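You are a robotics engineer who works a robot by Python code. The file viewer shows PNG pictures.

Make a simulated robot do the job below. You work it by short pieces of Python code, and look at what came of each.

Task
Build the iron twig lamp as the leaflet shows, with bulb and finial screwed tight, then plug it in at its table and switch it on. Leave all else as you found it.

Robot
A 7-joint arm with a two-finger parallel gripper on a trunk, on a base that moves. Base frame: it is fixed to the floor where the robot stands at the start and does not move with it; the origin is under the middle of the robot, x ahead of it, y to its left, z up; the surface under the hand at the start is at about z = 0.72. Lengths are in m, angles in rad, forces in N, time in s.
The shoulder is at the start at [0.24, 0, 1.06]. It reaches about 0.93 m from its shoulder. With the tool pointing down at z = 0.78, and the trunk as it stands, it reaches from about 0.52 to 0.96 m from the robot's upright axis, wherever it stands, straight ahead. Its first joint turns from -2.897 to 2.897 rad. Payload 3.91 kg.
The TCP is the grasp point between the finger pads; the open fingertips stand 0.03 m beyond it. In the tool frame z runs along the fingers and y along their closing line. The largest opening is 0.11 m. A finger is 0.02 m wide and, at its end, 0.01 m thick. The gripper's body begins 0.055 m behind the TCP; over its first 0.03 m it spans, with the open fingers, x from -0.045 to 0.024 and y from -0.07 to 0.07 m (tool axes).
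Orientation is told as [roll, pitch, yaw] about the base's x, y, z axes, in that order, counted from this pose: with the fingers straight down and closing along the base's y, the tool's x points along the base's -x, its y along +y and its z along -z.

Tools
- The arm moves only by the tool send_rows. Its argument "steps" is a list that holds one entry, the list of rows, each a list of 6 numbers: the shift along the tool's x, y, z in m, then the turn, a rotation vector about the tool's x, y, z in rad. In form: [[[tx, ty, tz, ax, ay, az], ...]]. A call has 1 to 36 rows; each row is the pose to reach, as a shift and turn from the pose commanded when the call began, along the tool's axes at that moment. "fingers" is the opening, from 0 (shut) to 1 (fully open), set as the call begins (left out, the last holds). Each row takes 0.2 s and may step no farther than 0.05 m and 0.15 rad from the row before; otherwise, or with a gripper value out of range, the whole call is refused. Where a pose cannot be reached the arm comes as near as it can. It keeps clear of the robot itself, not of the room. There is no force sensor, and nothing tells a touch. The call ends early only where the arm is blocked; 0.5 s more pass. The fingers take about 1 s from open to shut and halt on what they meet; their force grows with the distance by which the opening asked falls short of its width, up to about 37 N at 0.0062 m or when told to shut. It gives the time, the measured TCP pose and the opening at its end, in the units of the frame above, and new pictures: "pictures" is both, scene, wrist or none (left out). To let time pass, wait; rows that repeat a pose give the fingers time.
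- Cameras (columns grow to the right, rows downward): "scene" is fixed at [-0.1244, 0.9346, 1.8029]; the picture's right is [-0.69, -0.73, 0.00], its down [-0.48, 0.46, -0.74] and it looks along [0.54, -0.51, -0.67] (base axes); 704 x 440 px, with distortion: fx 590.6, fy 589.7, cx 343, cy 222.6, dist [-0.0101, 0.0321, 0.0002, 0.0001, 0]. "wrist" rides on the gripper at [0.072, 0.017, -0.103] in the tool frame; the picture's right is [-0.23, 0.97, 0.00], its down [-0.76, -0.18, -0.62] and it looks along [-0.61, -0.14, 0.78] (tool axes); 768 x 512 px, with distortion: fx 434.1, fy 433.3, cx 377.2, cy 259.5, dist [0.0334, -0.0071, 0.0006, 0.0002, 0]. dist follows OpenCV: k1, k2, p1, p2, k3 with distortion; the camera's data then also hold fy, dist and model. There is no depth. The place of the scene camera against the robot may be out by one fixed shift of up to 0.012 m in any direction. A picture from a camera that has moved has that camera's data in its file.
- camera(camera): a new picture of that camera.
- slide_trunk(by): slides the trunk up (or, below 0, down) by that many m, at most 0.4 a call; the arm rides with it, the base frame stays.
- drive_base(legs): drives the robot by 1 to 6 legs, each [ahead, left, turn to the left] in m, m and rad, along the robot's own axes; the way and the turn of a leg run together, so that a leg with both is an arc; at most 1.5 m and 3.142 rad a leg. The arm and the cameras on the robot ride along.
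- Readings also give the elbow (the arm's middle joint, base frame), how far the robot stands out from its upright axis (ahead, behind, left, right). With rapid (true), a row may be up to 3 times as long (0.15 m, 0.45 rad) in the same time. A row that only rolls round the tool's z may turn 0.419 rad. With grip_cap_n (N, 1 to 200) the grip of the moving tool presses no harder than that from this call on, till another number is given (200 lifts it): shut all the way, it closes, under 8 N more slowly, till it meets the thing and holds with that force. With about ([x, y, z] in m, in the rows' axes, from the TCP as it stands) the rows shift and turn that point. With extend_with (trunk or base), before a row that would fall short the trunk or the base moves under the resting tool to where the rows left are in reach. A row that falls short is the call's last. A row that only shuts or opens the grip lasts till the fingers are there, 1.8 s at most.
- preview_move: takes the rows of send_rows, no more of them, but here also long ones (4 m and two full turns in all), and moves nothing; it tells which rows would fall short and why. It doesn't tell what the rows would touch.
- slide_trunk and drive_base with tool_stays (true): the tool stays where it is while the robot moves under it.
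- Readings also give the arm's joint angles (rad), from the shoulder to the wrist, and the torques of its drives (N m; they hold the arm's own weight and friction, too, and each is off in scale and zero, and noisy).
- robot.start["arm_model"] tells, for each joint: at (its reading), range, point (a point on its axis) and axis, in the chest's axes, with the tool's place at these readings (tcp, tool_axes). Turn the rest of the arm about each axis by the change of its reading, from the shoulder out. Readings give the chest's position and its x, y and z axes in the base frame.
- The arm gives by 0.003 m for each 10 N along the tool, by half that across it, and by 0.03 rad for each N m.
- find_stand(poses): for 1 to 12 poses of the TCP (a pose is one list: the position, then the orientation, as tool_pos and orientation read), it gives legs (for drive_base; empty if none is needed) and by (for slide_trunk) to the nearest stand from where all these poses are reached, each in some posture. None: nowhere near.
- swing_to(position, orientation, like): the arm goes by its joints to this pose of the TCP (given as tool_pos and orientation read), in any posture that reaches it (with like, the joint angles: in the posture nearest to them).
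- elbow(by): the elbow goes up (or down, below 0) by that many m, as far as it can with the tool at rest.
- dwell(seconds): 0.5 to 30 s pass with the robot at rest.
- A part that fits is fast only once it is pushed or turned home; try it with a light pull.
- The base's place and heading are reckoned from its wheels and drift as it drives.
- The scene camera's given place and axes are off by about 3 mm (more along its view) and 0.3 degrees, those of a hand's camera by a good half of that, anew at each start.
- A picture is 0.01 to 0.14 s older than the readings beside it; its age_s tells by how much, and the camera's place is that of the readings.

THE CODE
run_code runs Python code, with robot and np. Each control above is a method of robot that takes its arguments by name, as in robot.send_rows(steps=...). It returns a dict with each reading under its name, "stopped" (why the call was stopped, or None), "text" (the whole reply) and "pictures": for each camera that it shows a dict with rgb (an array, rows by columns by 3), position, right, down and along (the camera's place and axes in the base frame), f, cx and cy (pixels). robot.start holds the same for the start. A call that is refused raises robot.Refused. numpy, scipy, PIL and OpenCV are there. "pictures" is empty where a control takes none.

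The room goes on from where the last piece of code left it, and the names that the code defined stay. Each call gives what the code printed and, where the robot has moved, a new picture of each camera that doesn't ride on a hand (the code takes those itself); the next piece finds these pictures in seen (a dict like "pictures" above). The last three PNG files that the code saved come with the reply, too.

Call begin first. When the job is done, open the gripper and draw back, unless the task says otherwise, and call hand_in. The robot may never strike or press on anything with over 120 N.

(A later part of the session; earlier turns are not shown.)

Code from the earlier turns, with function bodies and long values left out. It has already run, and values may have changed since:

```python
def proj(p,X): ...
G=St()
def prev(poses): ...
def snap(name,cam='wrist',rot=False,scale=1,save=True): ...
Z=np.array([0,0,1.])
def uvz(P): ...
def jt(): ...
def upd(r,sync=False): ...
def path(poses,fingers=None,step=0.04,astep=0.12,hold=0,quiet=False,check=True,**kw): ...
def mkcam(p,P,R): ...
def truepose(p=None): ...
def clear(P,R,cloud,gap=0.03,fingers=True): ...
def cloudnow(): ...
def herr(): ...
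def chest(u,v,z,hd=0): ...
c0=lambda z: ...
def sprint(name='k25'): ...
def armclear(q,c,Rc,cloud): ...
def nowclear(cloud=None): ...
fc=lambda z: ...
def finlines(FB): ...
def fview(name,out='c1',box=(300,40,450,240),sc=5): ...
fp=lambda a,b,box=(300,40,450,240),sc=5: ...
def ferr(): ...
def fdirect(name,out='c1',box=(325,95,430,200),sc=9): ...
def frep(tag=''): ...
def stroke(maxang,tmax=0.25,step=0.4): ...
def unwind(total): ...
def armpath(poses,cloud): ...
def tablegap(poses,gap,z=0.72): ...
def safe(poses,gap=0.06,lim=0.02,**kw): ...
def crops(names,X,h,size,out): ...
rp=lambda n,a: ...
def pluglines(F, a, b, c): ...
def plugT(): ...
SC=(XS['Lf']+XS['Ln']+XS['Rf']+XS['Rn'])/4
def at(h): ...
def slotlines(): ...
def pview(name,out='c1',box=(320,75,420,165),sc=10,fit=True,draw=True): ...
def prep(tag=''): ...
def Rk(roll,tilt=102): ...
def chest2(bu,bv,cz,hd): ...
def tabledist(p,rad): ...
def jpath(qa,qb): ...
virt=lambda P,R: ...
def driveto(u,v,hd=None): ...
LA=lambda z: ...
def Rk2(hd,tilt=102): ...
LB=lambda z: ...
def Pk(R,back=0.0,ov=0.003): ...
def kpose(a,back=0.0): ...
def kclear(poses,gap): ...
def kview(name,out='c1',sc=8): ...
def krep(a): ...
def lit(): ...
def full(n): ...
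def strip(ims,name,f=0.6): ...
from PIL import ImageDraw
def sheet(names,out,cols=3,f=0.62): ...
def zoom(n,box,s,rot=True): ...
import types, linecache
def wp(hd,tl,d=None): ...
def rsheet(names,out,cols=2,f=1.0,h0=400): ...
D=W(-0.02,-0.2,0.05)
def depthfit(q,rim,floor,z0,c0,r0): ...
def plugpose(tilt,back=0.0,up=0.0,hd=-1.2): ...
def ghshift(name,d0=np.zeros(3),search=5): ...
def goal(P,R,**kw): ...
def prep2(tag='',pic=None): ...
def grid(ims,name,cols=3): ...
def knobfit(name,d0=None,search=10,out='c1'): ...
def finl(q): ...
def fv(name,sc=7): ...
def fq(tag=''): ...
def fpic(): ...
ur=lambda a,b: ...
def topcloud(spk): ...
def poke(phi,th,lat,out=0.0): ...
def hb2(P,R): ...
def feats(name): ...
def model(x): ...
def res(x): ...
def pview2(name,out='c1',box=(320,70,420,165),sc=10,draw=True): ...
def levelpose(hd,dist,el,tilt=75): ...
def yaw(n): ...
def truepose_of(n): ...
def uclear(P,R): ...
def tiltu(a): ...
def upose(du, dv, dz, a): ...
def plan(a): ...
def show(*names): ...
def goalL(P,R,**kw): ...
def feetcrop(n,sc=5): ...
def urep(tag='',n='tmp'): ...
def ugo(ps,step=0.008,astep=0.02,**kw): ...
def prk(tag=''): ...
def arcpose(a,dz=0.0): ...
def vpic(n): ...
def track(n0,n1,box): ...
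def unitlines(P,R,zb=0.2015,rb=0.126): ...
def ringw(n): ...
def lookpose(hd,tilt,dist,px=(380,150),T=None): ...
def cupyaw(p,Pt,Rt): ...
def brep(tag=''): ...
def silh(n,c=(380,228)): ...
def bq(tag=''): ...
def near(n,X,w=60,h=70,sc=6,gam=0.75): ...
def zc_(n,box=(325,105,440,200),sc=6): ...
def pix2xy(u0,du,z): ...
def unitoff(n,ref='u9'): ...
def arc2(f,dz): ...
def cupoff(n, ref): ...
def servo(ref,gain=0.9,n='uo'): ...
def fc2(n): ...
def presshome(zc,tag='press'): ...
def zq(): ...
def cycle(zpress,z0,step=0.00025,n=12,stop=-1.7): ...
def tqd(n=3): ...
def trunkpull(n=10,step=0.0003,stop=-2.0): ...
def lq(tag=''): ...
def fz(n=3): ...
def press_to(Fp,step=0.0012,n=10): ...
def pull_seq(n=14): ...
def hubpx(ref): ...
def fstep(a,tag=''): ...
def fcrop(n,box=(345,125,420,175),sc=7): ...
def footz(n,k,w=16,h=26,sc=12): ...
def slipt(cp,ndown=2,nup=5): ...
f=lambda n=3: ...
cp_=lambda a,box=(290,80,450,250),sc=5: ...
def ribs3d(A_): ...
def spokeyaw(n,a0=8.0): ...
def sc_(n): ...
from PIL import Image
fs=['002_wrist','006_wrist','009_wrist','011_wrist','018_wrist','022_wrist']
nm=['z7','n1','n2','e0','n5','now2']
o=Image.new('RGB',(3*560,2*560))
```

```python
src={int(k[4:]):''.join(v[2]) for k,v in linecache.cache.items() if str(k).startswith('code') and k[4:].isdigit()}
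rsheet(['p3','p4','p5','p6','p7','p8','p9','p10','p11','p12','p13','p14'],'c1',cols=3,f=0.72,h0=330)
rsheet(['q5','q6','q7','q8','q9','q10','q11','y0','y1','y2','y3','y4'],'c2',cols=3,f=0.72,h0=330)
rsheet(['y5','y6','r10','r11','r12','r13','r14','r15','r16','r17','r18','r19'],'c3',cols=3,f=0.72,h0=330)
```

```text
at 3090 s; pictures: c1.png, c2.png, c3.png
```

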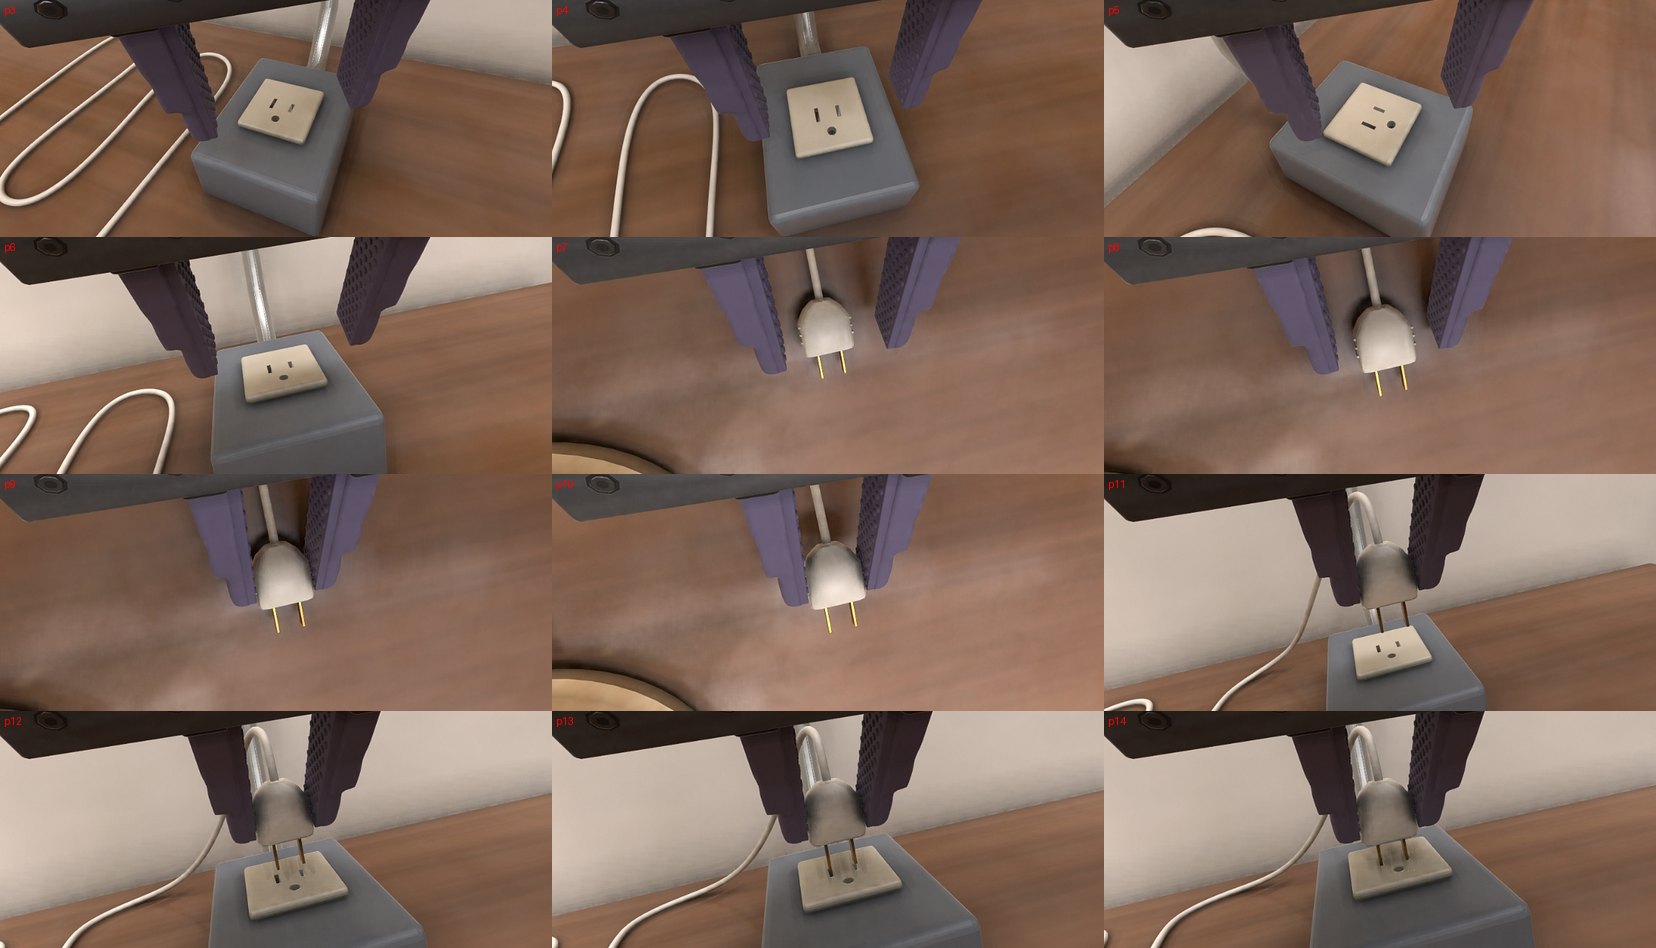

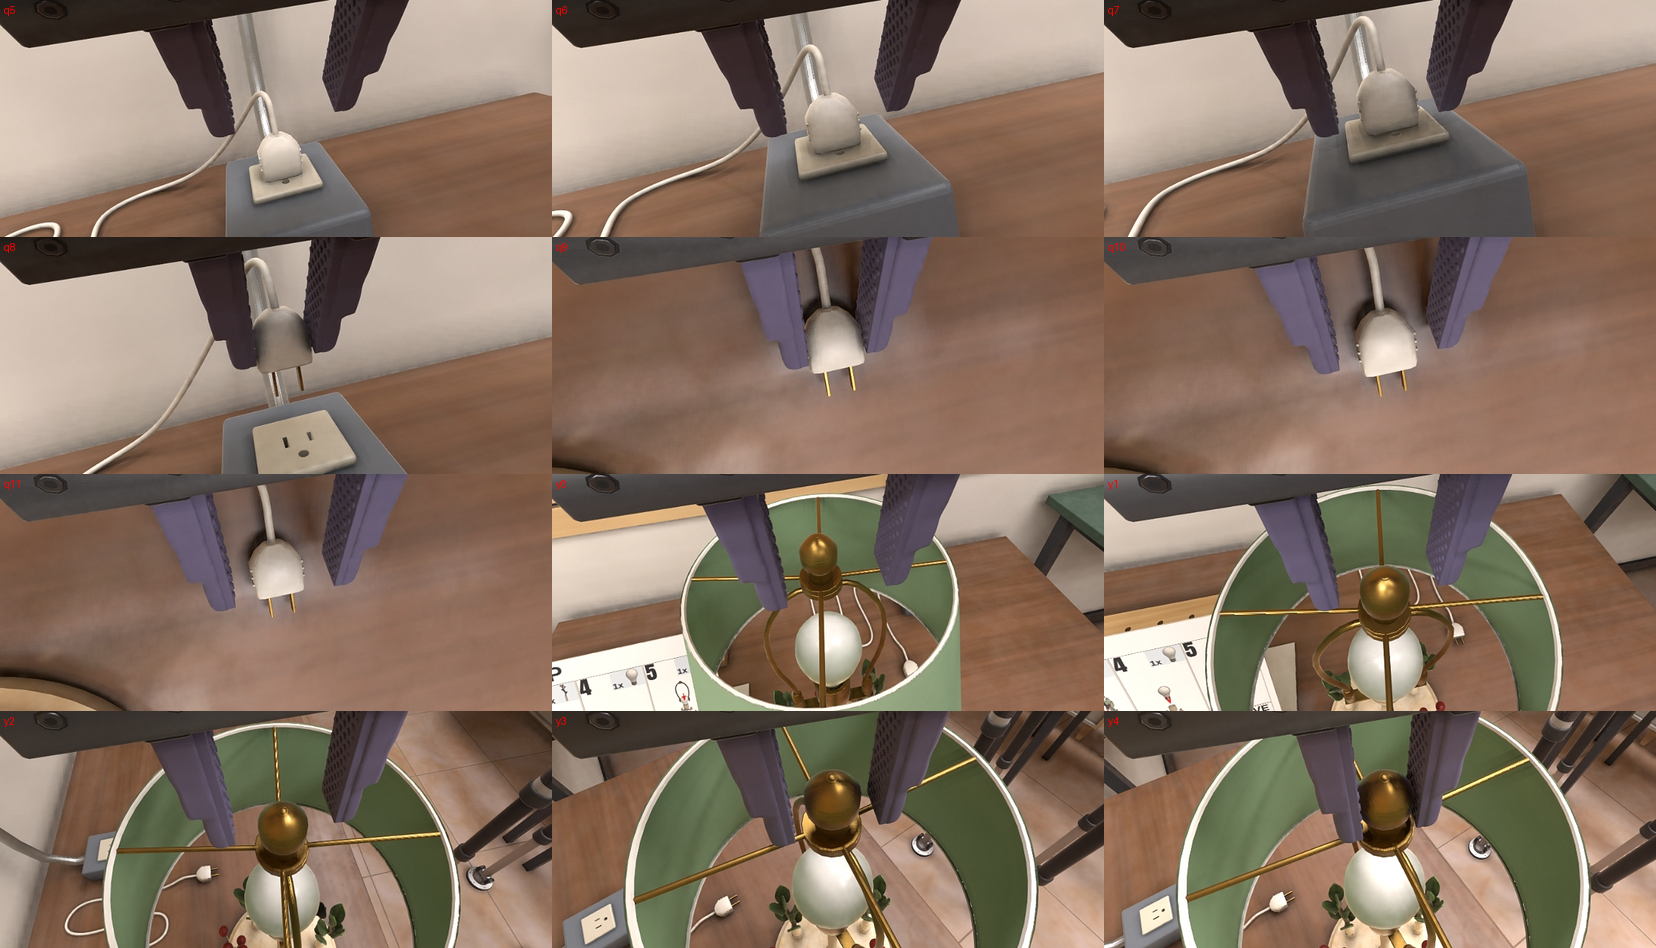

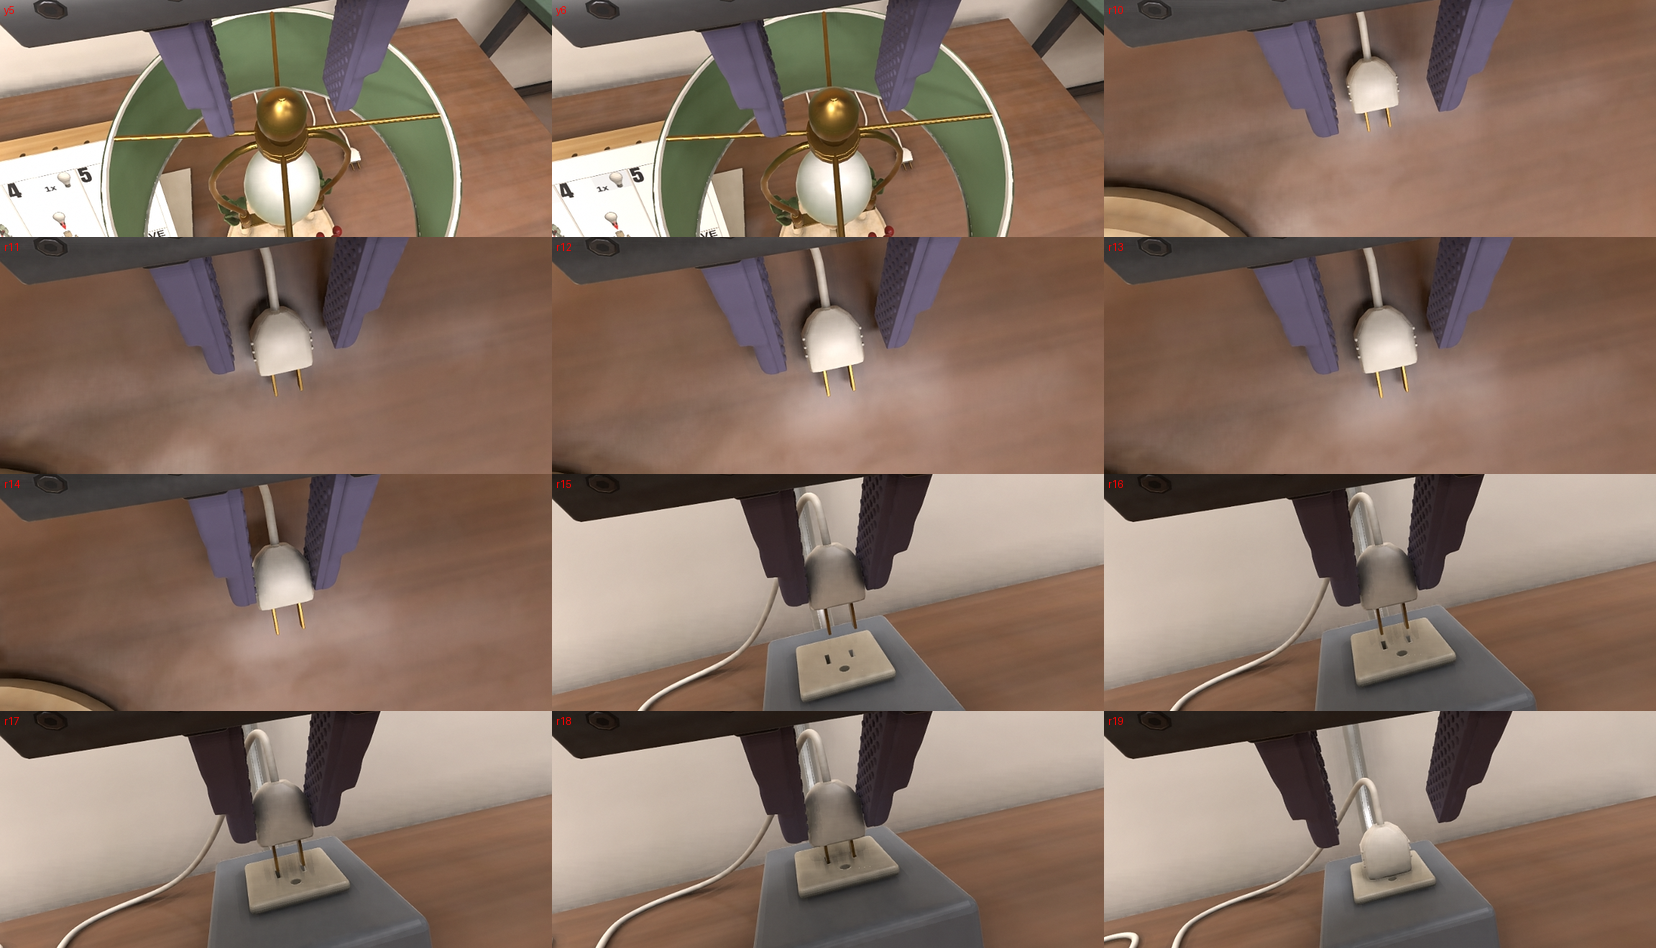

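```python
def zc(n,box,sc):
    im=Image.fromarray(G.pics[n]['rgb']).rotate(180).crop(box).resize(((box[2]-box[0])*sc,(box[3]-box[1])*sc),Image.BICUBIC); ImageDraw.Draw(im).text((4,4),n,fill=(255,0,0)); return np.array(im)
rsheet(['p0','p1','p2','p4'],'c1',cols=2,f=1.0,h0=330)
for i in range(180,200):
    if i in src and ('PF' in src[i] or 'SK' in src[i]):
        print('#####',i); print(src[i][:900])
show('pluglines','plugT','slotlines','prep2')
```

```text
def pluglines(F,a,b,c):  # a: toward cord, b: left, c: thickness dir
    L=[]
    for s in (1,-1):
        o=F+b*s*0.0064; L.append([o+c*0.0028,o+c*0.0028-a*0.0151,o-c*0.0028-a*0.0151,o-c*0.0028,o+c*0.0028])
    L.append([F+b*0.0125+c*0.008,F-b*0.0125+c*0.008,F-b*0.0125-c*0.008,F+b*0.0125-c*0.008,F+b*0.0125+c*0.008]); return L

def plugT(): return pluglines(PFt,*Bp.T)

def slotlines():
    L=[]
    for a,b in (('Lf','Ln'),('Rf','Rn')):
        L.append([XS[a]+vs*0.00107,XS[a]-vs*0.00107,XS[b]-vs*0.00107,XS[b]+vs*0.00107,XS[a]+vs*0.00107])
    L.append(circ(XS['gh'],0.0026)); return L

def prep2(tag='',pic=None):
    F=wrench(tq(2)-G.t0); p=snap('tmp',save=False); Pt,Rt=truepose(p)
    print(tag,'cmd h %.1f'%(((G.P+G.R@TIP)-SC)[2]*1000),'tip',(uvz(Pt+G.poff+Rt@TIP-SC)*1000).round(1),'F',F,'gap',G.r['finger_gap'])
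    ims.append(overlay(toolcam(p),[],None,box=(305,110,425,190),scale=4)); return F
at 3090 s; pictures: c1.png
```

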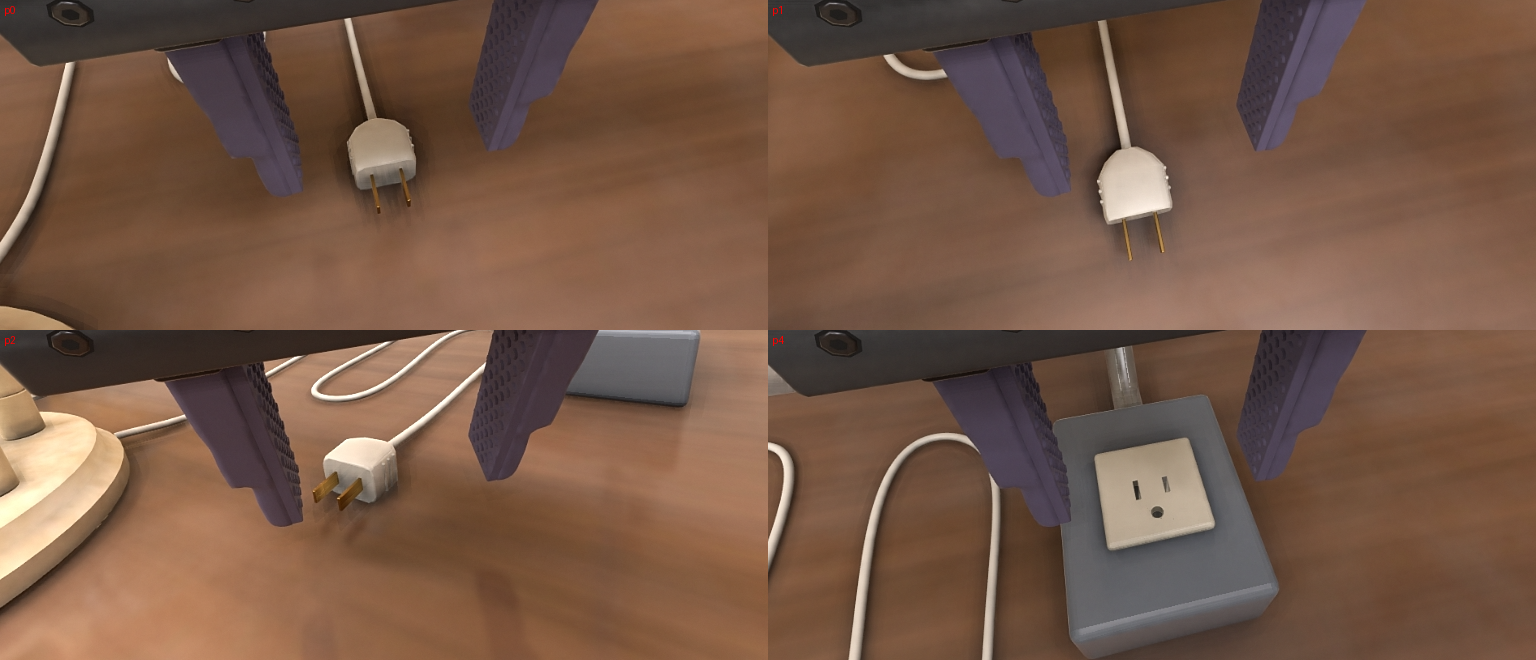

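```python
path([(Pk(Rk(0),0.135)-G.kd,Rk(0))],step=0.015)
safe([wp(0,90,D)],gap=0.11)
upd(robot.dwell(seconds=5))
print('gap',G.r['finger_gap'],'TCP',uvz(G.P).round(3),'clear',clear(G.P,G.R,cloudnow(),0.11),nowclear(cloudnow()))
snap('fin_w',rot=True,scale=1.5); snap('fin_s','scene',scale=2); print(lit())
```

```text
t=3091.1 pos [0.5097 0.1163 1.0033] ori [-3.129 -1.364 -2.83 ] gap 0.1098 err mm [-3.7 -1.4 -0.8] aerr [-0.003  0.002 -0.005] stop None
hand 0.050->0.107 arm 0.218->0.277 table [0.2407 0.2875 0.2555 0.2555 0.1535 0.1868]
t=3092.7 pos [ 0.5589 -0.0834  0.9834] ori [-2.612 -1.567  2.94 ] gap 0.1098 err mm [-2.4 -0.9 -2.1] aerr [-0.001 -0.004 -0.001] stop None
gap 0.1098 TCP [ 0.505 -0.259  0.985] clear 0.10712720469398151 [0.395 0.289 0.52  0.279]
(array([111.9, 130.6,  98.2]), array([82.1, 95.7, 66.6]))
at 3098 s; pictures: scene, fin_w.png, fin_s.png
```

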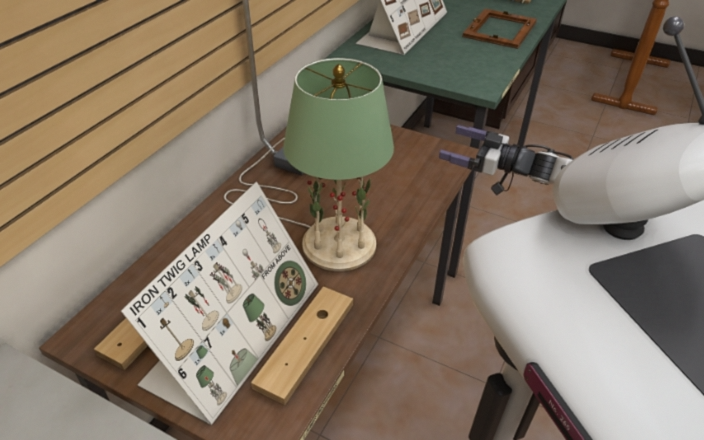

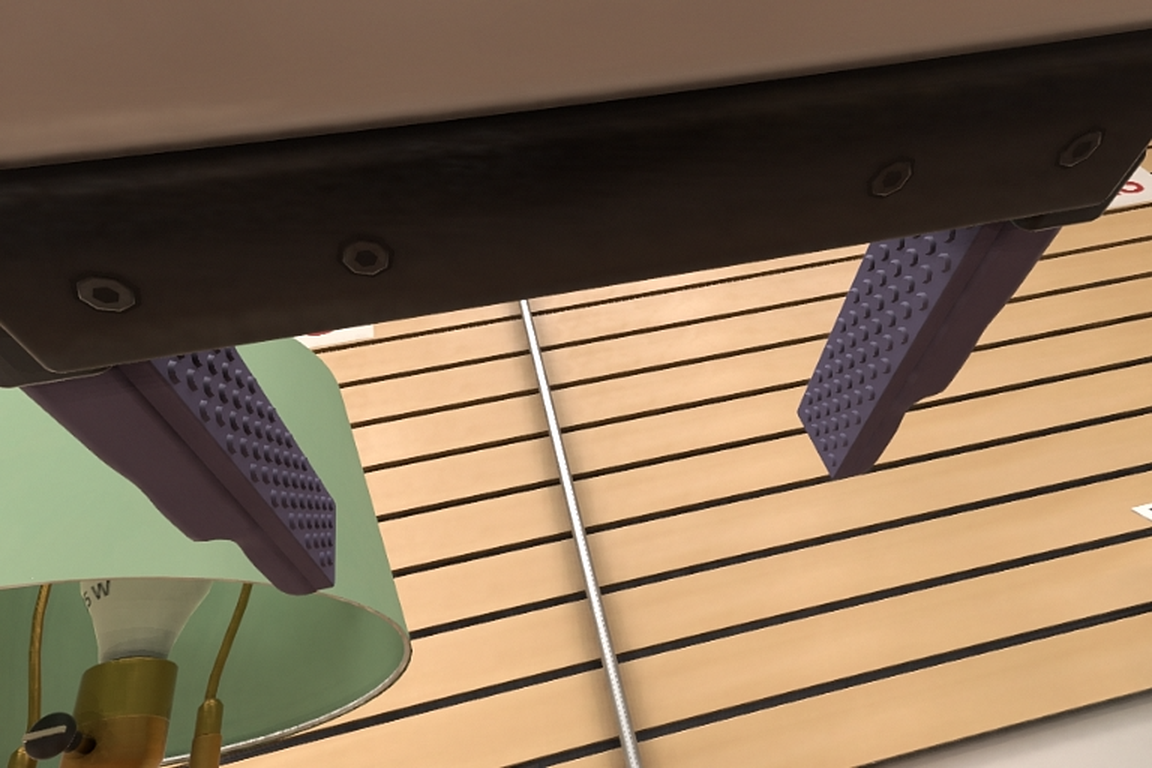

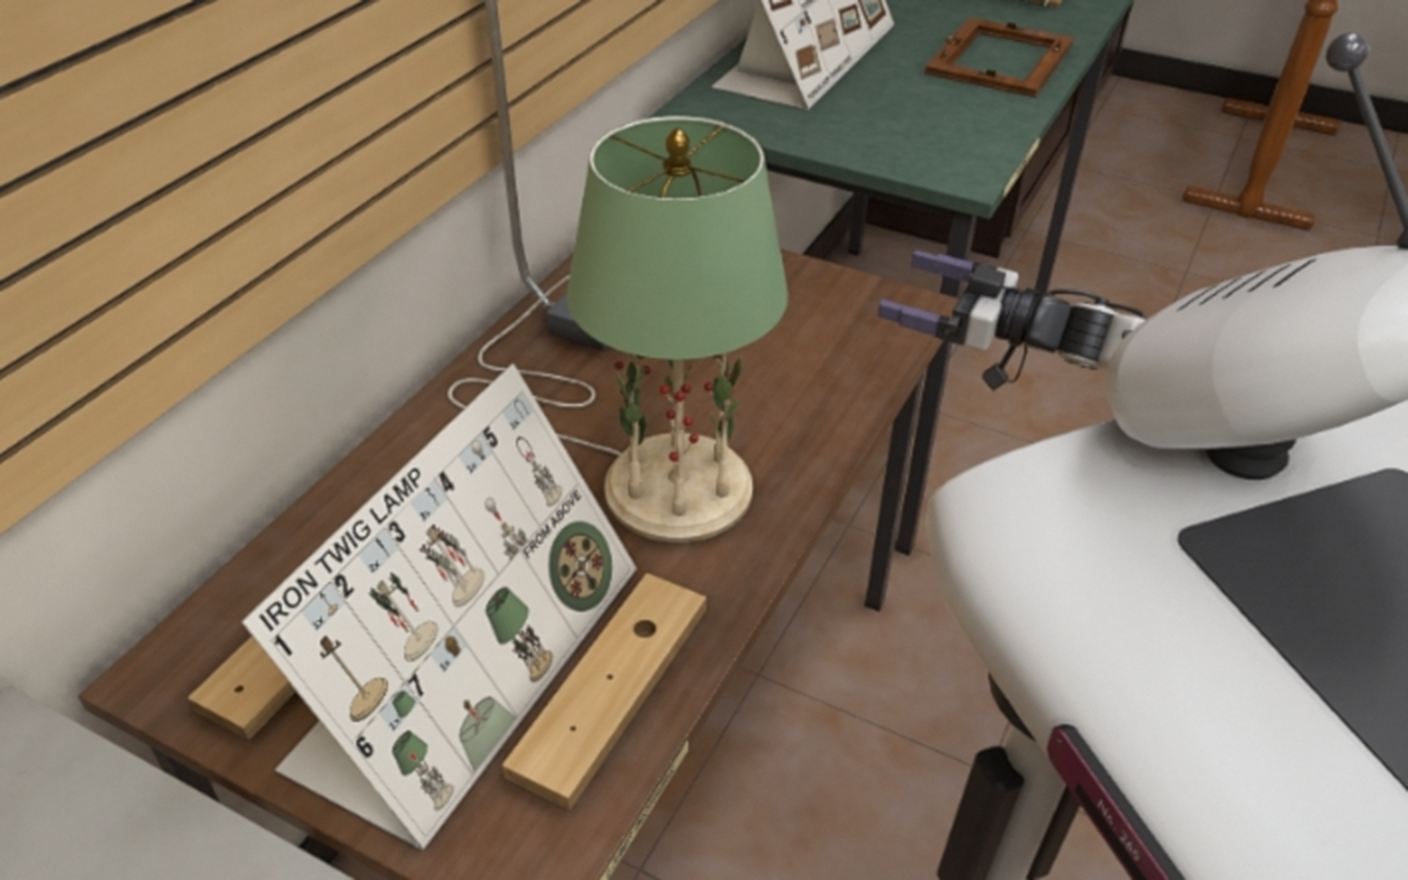

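```python
print([ (i,src[i][:500]) for i in src if "pan_%" in src[i] or "pan_{" in src[i]][:1])
t=prev([wp(0,55,D+Z*0.06)])
safe([wp(0,55,D+Z*0.06)],gap=0.11,hold=2); jt()
p=snap('fin_p',rot=True,scale=1.5)
u=proj(mkcam(p,*truepose(p)),[SC])[0].round().astype(int); print(u)
Image.fromarray(p['rgb']).crop((u[0]-60,u[1]-45,u[0]+60,u[1]+55)).rotate(180).resize((960,800),Image.BICUBIC).save('c1.png')
```

```text
[(223, "WR=G.P-G.R[:,2]*0.33; print(uvz(WR)); PRET,RRET=G.P.copy(),G.R.copy()\ndef wp(hd,tl,d=None): R=HR(hd,tl); return (WR+R[:,2]*0.33+(0 if d is None else d),R)\nnames=[]\nfor hd,tl in ((0,90),(25,90),(25,55),(-5,55),(-35,55),(-35,90)):\n    try:\n        safe([wp(hd,tl)],gap=0.11,hold=1,quiet=True); n='pan_%d_%d'%(hd,tl); snap(n,save=False); names.append(n); jt()\n    except Short as e: print(hd,tl,e); break\ndef rsheet(names,out,cols=2,f=1.0,h0=400):\n    w,h=int(768*f),int(h0*f); rows=(len(names)+cols-1)/")]
every row is in reach
hand 0.114->0.203 arm 0.287->0.299 table [0.1481 0.1885 0.1108 0.1108 0.1007 0.1419]
t=3101.0 pos [ 0.503  -0.1028  0.8564] ori [ 0.    -0.958  0.329] gap 0.1098 err mm [-1.9 -1.1  0.2] aerr [-0.001  0.002 -0.   ] stop None
q [ 1.623  1.847 -1.705  1.972 -0.639  0.555  2.232] elbow uvz [-0.0289 -0.0769  1.0459] roll room [0.873, -5.585]
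[379 179]
at 3101 s; pictures: scene, fin_p.png, c1.png
```

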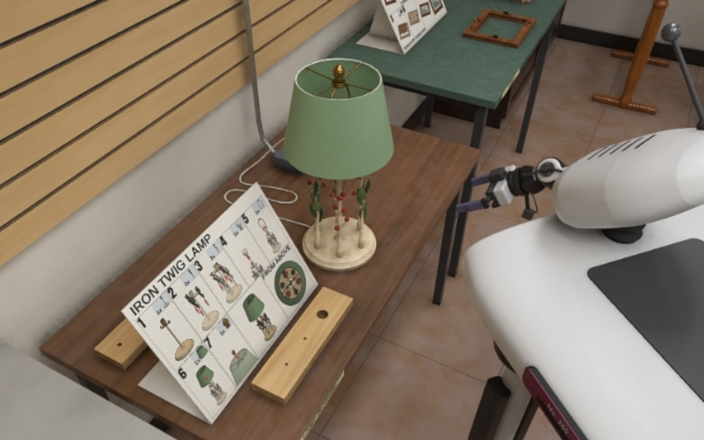

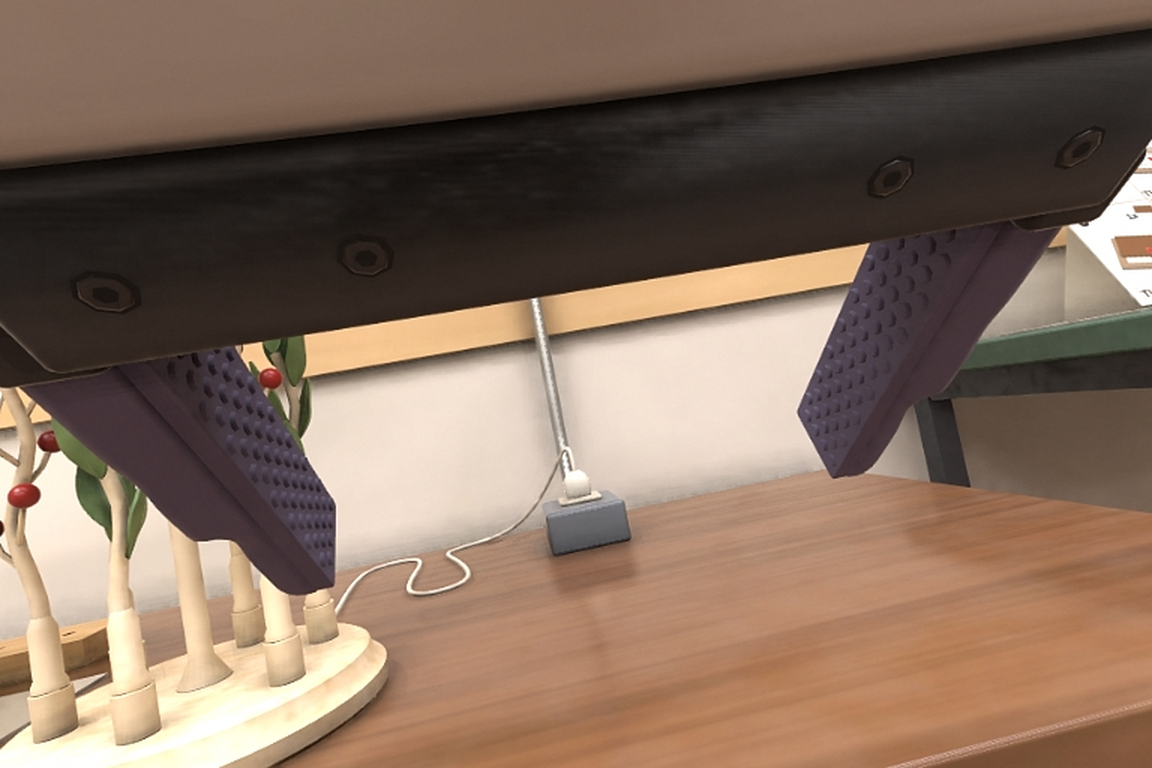

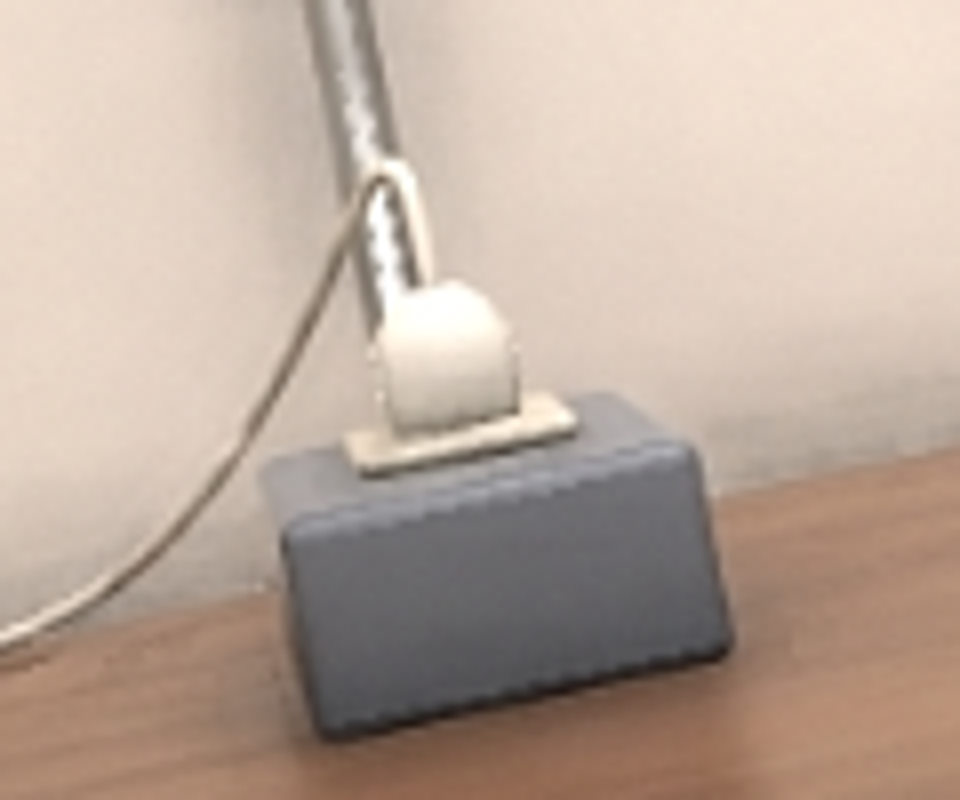

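```python
safe([wp(-10,80,D+Z*0.06)],gap=0.11,hold=2); jt()
upd(robot.dwell(seconds=3))
print('gap',G.r['finger_gap'],'TCP',uvz(G.P).round(3),'clear',round(clear(G.P,G.R,cloudnow(),0.11),3))
```

```text
hand 0.145->0.145 arm 0.287->0.287 table [0.1546 0.1958 0.1194 0.1197 0.1052 0.1466]
t=3102.6 pos [ 0.5671 -0.1395  0.9875] ori [-0.021 -1.393  0.173] gap 0.1098 err mm [-3.1 -0.4 -0.7] aerr [-0.004  0.003 -0.002] stop None
q [ 1.566  1.717 -1.497  1.866 -0.513  0.332  2.222] elbow uvz [-0.0161 -0.0955  1.0095] roll room [1.571, -5.76]
gap 0.1098 TCP [ 0.495 -0.316  0.988] clear 0.145
at 3106 s; pictures: scene
```

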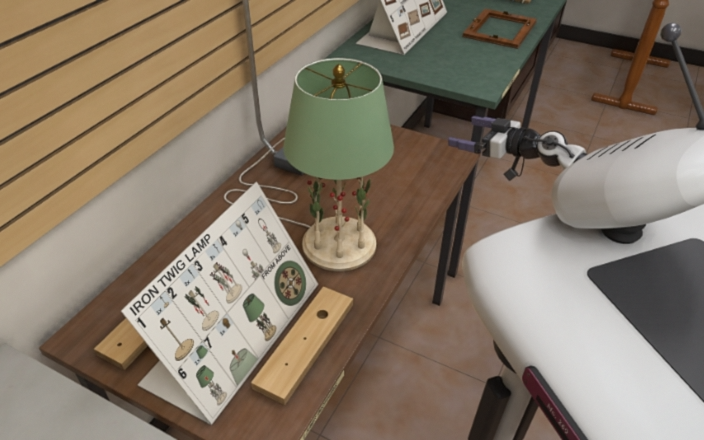

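Request:
hand_in()

```text
Handed in.
```

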